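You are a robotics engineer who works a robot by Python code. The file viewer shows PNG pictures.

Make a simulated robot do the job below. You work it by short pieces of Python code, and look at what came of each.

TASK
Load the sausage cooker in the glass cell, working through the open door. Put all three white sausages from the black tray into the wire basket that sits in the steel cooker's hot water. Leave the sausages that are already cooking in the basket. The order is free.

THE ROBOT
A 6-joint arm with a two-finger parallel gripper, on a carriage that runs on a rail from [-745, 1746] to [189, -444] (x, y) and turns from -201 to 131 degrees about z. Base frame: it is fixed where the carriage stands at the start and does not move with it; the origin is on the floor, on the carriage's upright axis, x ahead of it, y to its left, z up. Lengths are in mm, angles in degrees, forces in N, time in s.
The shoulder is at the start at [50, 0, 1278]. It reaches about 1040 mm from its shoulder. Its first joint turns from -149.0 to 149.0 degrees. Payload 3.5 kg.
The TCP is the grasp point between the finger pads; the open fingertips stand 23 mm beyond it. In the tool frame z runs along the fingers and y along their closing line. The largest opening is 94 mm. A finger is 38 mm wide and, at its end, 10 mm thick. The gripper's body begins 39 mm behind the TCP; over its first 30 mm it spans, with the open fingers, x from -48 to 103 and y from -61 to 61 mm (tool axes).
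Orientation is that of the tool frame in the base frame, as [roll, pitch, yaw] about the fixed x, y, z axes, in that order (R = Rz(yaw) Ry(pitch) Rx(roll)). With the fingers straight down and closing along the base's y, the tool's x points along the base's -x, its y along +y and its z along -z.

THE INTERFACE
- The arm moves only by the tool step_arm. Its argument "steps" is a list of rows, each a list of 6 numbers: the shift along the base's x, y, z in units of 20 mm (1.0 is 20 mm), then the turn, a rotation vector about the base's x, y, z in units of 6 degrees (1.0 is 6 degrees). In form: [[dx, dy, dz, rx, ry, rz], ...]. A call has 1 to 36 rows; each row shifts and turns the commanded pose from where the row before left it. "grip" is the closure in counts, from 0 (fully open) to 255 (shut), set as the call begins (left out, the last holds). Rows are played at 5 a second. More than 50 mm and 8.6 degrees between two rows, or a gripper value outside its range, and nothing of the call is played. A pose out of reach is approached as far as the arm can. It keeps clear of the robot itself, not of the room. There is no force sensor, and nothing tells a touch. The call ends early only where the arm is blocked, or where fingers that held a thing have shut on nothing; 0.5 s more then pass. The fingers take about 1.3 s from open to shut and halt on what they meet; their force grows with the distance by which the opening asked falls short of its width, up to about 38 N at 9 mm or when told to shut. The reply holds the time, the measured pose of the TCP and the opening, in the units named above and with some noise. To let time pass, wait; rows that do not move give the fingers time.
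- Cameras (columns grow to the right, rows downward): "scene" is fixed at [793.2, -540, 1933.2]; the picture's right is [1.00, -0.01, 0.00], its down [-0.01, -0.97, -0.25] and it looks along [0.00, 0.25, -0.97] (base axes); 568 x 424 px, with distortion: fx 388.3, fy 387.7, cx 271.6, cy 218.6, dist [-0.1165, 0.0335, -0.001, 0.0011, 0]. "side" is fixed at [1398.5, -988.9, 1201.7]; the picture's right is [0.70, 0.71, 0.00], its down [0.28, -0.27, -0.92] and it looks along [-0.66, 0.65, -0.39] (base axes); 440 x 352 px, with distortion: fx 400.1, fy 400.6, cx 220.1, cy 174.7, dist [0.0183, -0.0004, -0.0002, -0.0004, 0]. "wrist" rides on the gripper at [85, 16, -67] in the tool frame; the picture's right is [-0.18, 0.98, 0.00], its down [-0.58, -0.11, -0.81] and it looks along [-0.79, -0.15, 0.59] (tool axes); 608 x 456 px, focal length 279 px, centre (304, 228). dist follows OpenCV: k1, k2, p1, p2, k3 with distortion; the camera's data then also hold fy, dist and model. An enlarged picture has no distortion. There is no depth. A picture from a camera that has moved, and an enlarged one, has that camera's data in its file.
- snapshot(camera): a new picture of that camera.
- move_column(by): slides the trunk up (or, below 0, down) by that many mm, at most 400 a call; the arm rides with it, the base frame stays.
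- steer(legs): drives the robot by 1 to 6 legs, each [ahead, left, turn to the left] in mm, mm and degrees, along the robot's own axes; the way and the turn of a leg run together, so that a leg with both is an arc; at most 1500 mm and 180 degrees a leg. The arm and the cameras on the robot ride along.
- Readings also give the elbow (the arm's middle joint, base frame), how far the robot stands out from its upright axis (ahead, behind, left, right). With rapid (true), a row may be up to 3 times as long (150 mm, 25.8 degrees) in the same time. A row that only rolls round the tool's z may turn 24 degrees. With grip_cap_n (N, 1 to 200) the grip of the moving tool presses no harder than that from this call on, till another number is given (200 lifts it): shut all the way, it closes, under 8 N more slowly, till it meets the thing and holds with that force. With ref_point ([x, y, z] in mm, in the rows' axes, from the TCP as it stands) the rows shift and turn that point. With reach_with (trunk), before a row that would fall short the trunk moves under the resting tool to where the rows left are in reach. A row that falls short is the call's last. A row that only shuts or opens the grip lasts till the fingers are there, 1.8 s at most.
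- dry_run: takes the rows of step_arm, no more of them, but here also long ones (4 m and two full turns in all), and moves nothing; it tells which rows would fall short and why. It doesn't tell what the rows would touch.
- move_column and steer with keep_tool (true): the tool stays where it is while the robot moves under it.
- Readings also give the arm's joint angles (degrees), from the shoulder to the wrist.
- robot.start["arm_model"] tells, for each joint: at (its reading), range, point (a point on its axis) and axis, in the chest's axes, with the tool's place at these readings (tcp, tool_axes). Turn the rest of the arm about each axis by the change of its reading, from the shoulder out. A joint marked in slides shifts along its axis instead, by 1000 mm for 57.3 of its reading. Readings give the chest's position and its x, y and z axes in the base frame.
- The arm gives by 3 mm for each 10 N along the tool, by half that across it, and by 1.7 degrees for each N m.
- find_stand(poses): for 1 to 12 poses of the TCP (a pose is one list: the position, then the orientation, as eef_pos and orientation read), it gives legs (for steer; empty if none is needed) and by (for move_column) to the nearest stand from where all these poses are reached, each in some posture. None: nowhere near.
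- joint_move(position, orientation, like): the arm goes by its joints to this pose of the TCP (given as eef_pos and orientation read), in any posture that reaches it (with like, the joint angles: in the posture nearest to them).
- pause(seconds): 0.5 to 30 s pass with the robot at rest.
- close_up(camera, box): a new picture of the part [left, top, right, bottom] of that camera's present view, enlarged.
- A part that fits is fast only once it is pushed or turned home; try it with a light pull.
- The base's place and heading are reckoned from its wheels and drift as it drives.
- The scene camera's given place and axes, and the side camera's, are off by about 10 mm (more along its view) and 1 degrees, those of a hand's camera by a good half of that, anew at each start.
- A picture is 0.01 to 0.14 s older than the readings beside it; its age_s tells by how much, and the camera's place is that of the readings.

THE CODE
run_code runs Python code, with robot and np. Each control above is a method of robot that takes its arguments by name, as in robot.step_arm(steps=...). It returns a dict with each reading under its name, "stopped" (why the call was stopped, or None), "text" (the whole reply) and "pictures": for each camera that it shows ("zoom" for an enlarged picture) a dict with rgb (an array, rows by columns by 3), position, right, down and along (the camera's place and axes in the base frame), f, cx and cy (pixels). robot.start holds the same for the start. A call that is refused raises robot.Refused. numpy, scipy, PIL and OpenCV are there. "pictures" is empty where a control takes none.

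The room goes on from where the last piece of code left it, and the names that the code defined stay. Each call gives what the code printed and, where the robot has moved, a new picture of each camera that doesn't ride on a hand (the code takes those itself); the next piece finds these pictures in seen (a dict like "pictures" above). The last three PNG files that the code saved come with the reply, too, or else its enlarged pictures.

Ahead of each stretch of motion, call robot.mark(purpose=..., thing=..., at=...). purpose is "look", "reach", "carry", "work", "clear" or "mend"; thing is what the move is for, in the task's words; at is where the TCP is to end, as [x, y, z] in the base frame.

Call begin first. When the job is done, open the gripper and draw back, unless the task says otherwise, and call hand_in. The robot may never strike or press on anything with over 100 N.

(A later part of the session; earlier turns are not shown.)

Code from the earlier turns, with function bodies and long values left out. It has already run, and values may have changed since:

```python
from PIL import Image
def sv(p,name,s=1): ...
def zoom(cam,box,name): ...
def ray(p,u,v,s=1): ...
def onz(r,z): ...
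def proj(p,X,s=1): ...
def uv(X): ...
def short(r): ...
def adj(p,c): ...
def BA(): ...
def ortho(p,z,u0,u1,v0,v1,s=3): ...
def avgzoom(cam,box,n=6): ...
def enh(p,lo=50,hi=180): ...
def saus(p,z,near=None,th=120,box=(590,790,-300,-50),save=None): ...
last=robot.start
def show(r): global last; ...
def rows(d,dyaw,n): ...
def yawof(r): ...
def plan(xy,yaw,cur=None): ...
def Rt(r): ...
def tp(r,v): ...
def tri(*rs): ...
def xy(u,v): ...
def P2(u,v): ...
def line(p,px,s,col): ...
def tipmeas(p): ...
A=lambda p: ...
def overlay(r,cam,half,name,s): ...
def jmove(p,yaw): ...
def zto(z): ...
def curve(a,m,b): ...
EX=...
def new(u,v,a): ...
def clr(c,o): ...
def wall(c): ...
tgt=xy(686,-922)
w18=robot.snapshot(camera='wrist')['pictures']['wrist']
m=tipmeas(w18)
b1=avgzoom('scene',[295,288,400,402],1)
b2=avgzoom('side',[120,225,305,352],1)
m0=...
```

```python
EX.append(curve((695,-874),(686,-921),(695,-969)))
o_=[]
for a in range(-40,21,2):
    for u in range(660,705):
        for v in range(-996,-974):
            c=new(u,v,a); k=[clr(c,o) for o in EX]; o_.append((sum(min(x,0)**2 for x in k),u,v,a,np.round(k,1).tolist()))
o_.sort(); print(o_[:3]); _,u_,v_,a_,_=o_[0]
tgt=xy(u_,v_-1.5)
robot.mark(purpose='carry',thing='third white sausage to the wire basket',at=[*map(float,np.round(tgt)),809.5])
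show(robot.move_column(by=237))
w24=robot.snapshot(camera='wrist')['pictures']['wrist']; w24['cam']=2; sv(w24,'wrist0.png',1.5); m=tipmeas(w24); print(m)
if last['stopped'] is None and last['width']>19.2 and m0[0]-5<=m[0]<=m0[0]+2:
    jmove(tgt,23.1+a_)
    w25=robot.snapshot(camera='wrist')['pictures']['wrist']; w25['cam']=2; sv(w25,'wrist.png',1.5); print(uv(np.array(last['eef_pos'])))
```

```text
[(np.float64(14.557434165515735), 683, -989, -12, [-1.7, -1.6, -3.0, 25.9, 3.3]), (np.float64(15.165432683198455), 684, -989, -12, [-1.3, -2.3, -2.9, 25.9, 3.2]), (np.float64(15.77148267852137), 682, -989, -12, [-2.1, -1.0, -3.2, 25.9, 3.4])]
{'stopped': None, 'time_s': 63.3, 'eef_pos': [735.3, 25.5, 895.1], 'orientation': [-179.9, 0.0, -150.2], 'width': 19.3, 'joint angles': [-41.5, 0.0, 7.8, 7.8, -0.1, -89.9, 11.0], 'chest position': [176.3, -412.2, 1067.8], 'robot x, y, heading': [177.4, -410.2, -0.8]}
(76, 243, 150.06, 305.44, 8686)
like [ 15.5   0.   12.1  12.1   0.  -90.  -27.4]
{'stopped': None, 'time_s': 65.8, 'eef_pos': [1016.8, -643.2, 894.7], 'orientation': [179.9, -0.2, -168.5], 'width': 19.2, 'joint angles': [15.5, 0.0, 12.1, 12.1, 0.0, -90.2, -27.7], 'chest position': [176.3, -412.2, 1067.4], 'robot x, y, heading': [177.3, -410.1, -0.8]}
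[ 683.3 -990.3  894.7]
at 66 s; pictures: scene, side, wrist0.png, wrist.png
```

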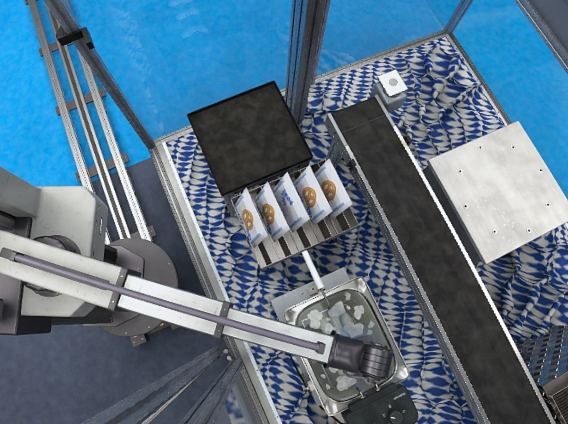

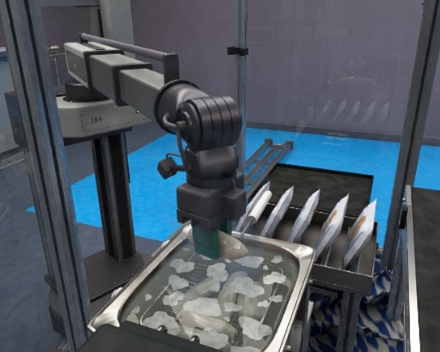

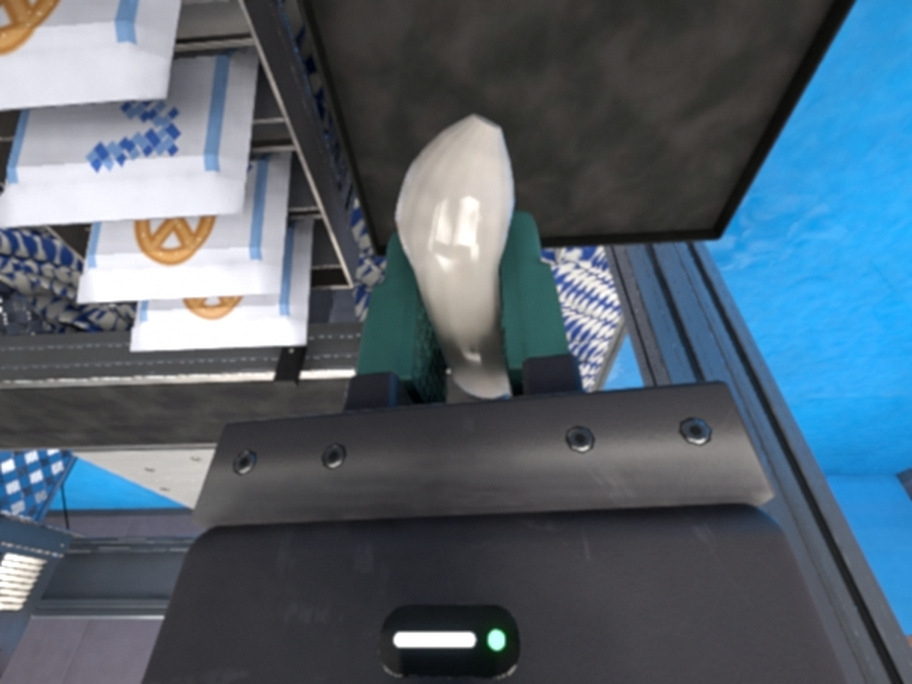

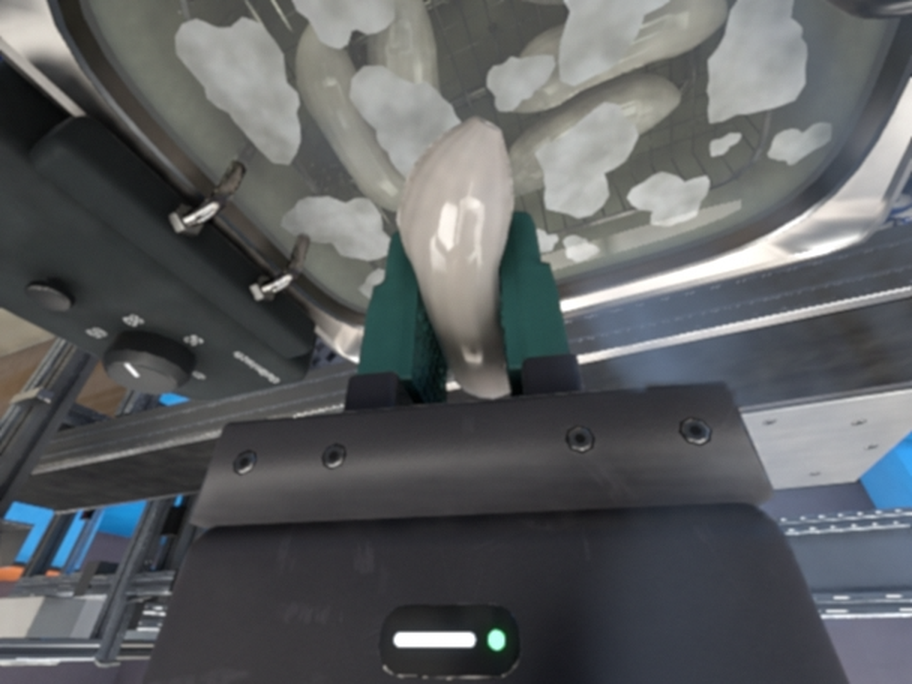

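```python
zto(810)
if last['stopped'] is None:
    home=xy(460,-560)
    robot.mark(purpose='clear',thing='third white sausage in the wire basket',at=[*map(float,np.round(home)),940])
    show(robot.step_arm(steps=[[0,0,0,0,0,0]],grip=0))
    zto(940)
    w26=robot.snapshot(camera='wrist')['pictures']['wrist']; w26['cam']=2; sv(w26,'wrist.png',1.5)
    b2=avgzoom('side',[110,200,310,352],1); sv(b2,'c2.png',2.5)
```

```text
{'stopped': None, 'time_s': 67.4, 'eef_pos': [1016.9, -643.4, 807.8], 'orientation': [179.9, -0.2, -169.0], 'width': 19.2, 'joint angles': [15.5, 0.0, 12.1, 12.1, 0.0, -90.2, -27.2], 'chest position': [175.6, -413.5, 980.8], 'robot x, y, heading': [177.4, -410.2, -0.8]}
{'stopped': None, 'time_s': 69.0, 'eef_pos': [1016.9, -643.3, 807.8], 'orientation': [179.9, -0.2, -169.0], 'width': 93.7, 'joint angles': [15.5, 0.0, 12.1, 12.1, 0.0, -90.2, -27.2], 'chest position': [175.6, -413.5, 980.8], 'robot x, y, heading': [177.4, -410.2, -0.8]}
{'stopped': None, 'time_s': 70.9, 'eef_pos': [1016.1, -643.3, 941.3], 'orientation': [179.9, -0.2, -169.0], 'width': 93.7, 'joint angles': [15.5, 0.0, 12.1, 12.1, 0.0, -90.2, -27.2], 'chest position': [174.9, -413.9, 1113.9], 'robot x, y, heading': [177.4, -410.2, -0.8]}
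at 71 s; pictures: scene, side, wrist.png, c2.png
```

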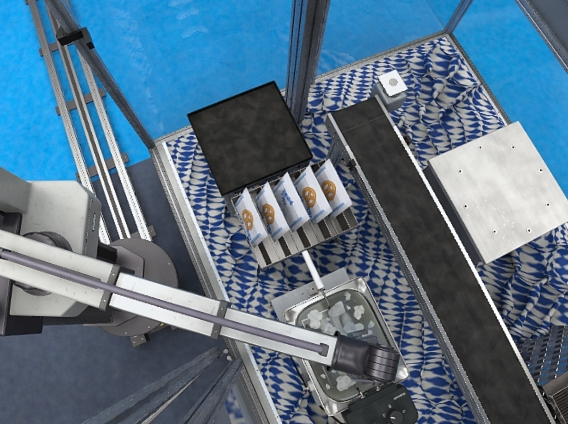

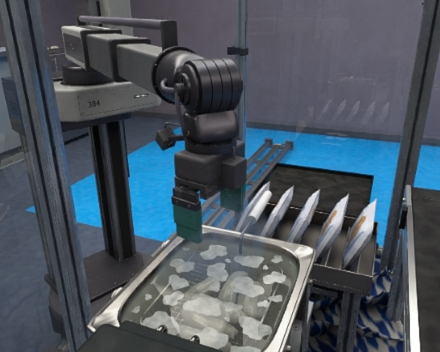

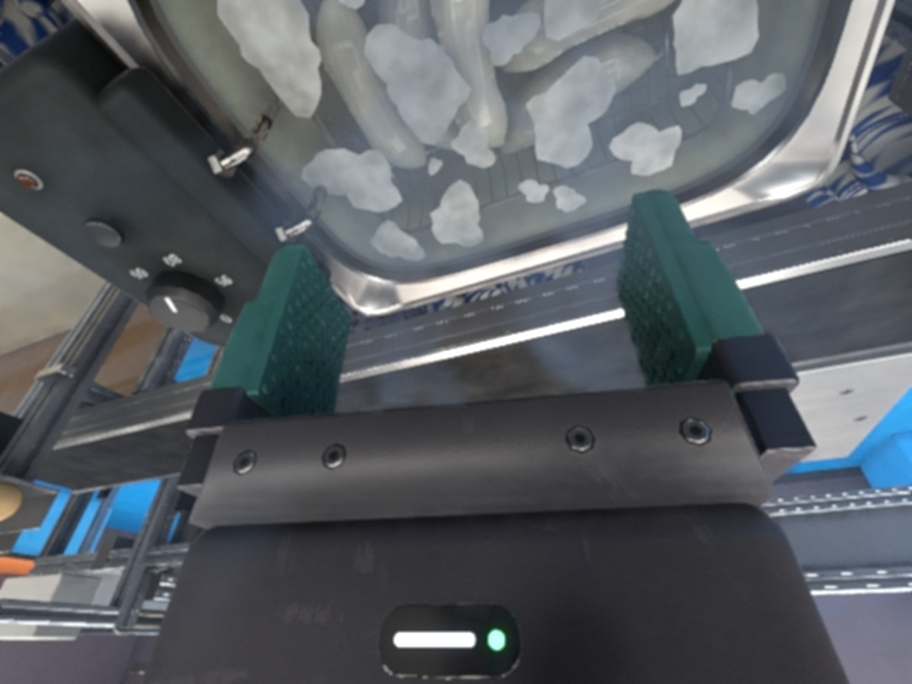

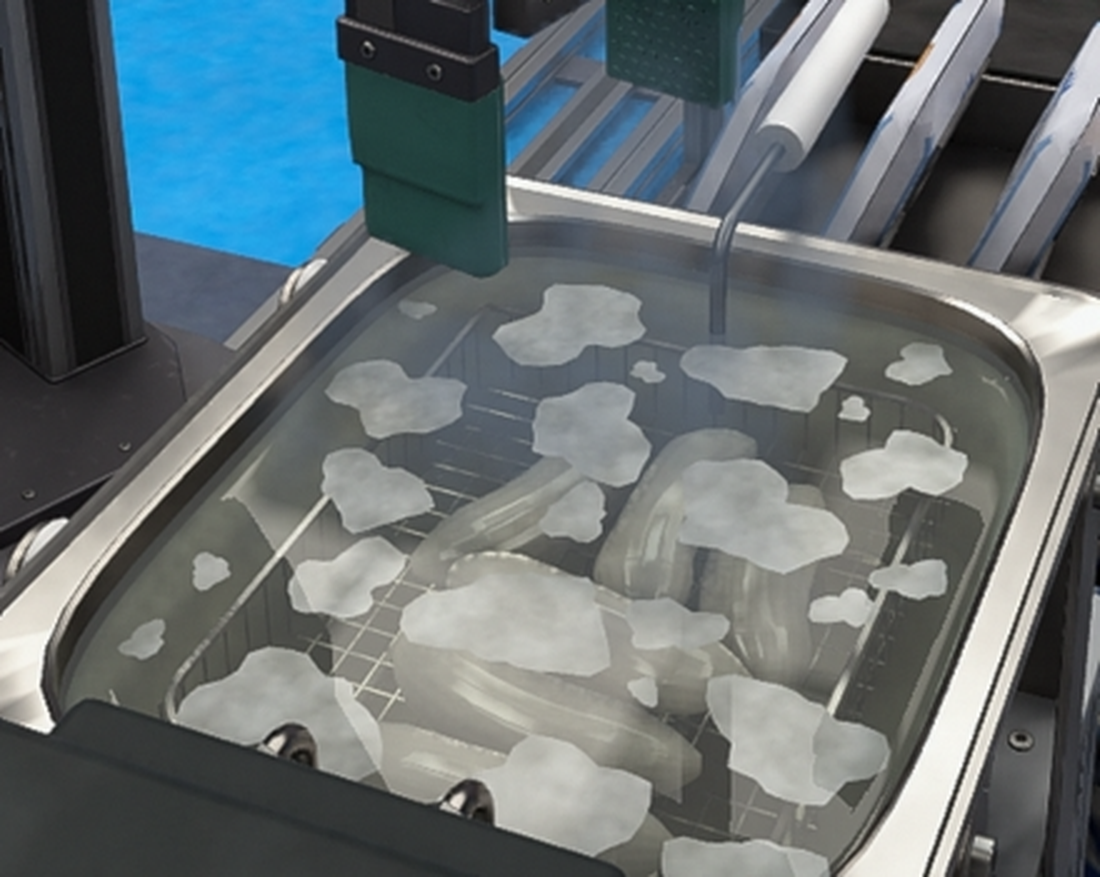

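```python
jmove(home,11)
b1=avgzoom('scene',[295,288,400,402],1); b2=avgzoom('side',[120,225,305,352],1)
Image.fromarray(np.hstack([ortho(enh(A(p),50,200),753,580,780,-1100,-845,3) for p in (b1,b2)])).save('o.png')
sv(enh(b2,40,210),'b2.png',2.5)
f=avgzoom('scene',[260,240,430,424],1); sv(f,'f.png',2)
```

```text
like [-11.6   0.    0.7   0.7   0.  -90.   -0.2]
{'stopped': None, 'time_s': 72.7, 'eef_pos': [642.7, -335.0, 941.2], 'orientation': [180.0, -0.1, -169.0], 'width': 93.7, 'joint angles': [-11.5, 0.0, 0.7, 0.7, 0.0, -90.1, -0.2], 'chest position': [176.0, -412.3, 1112.7], 'robot x, y, heading': [177.3, -410.2, -0.8]}
at 73 s; pictures: scene, side, o.png, b2.png, f.png
```

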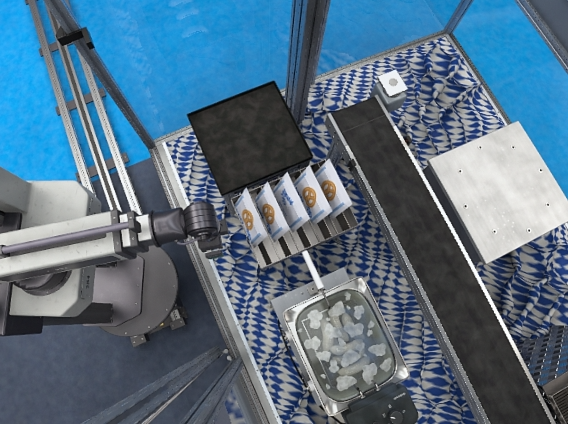

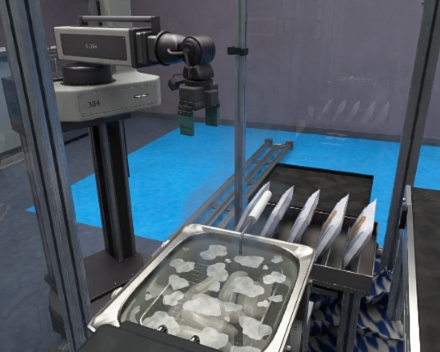

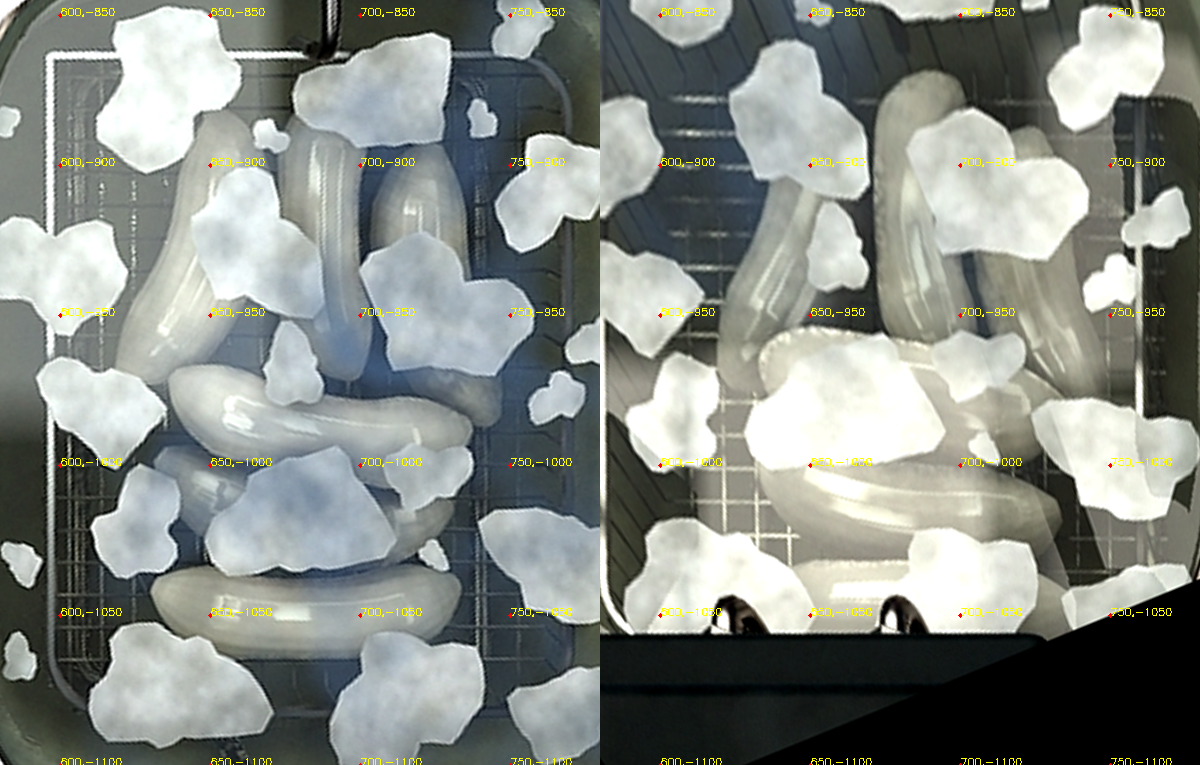

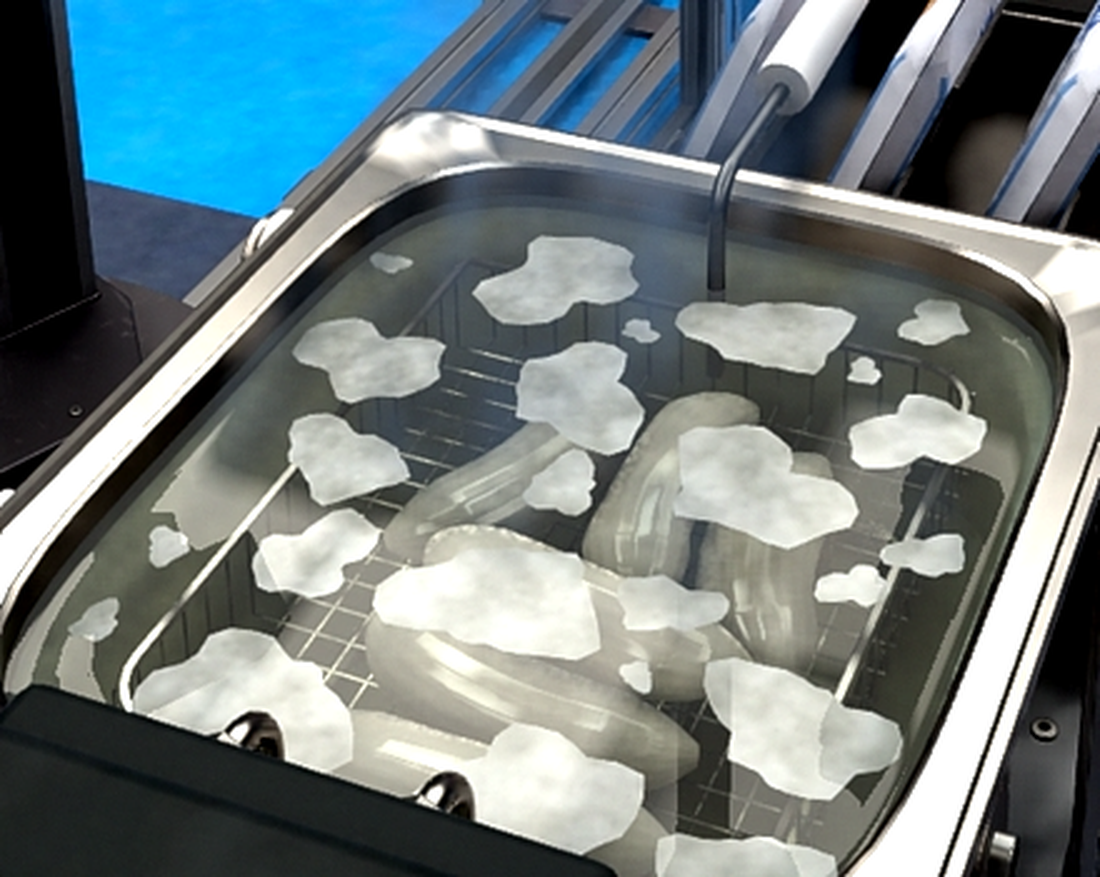

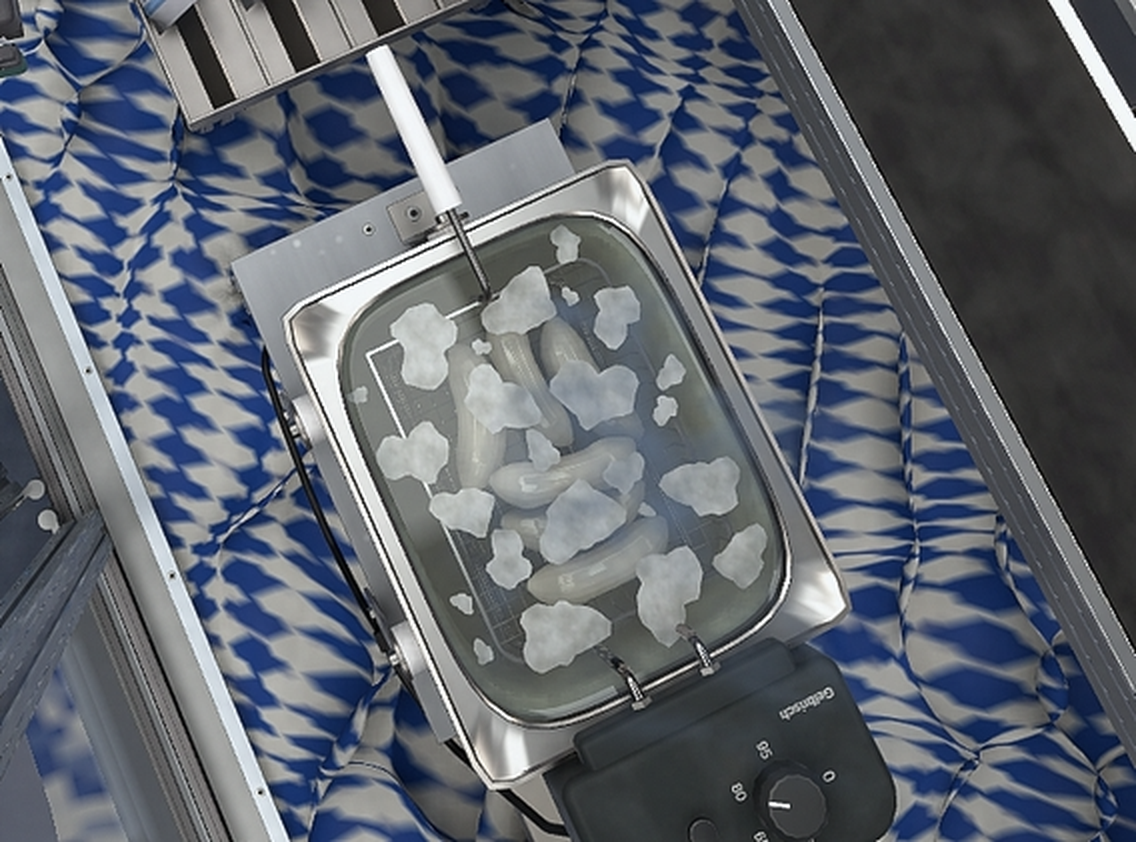

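Request:
hand_in()

```text
Handed in.
```

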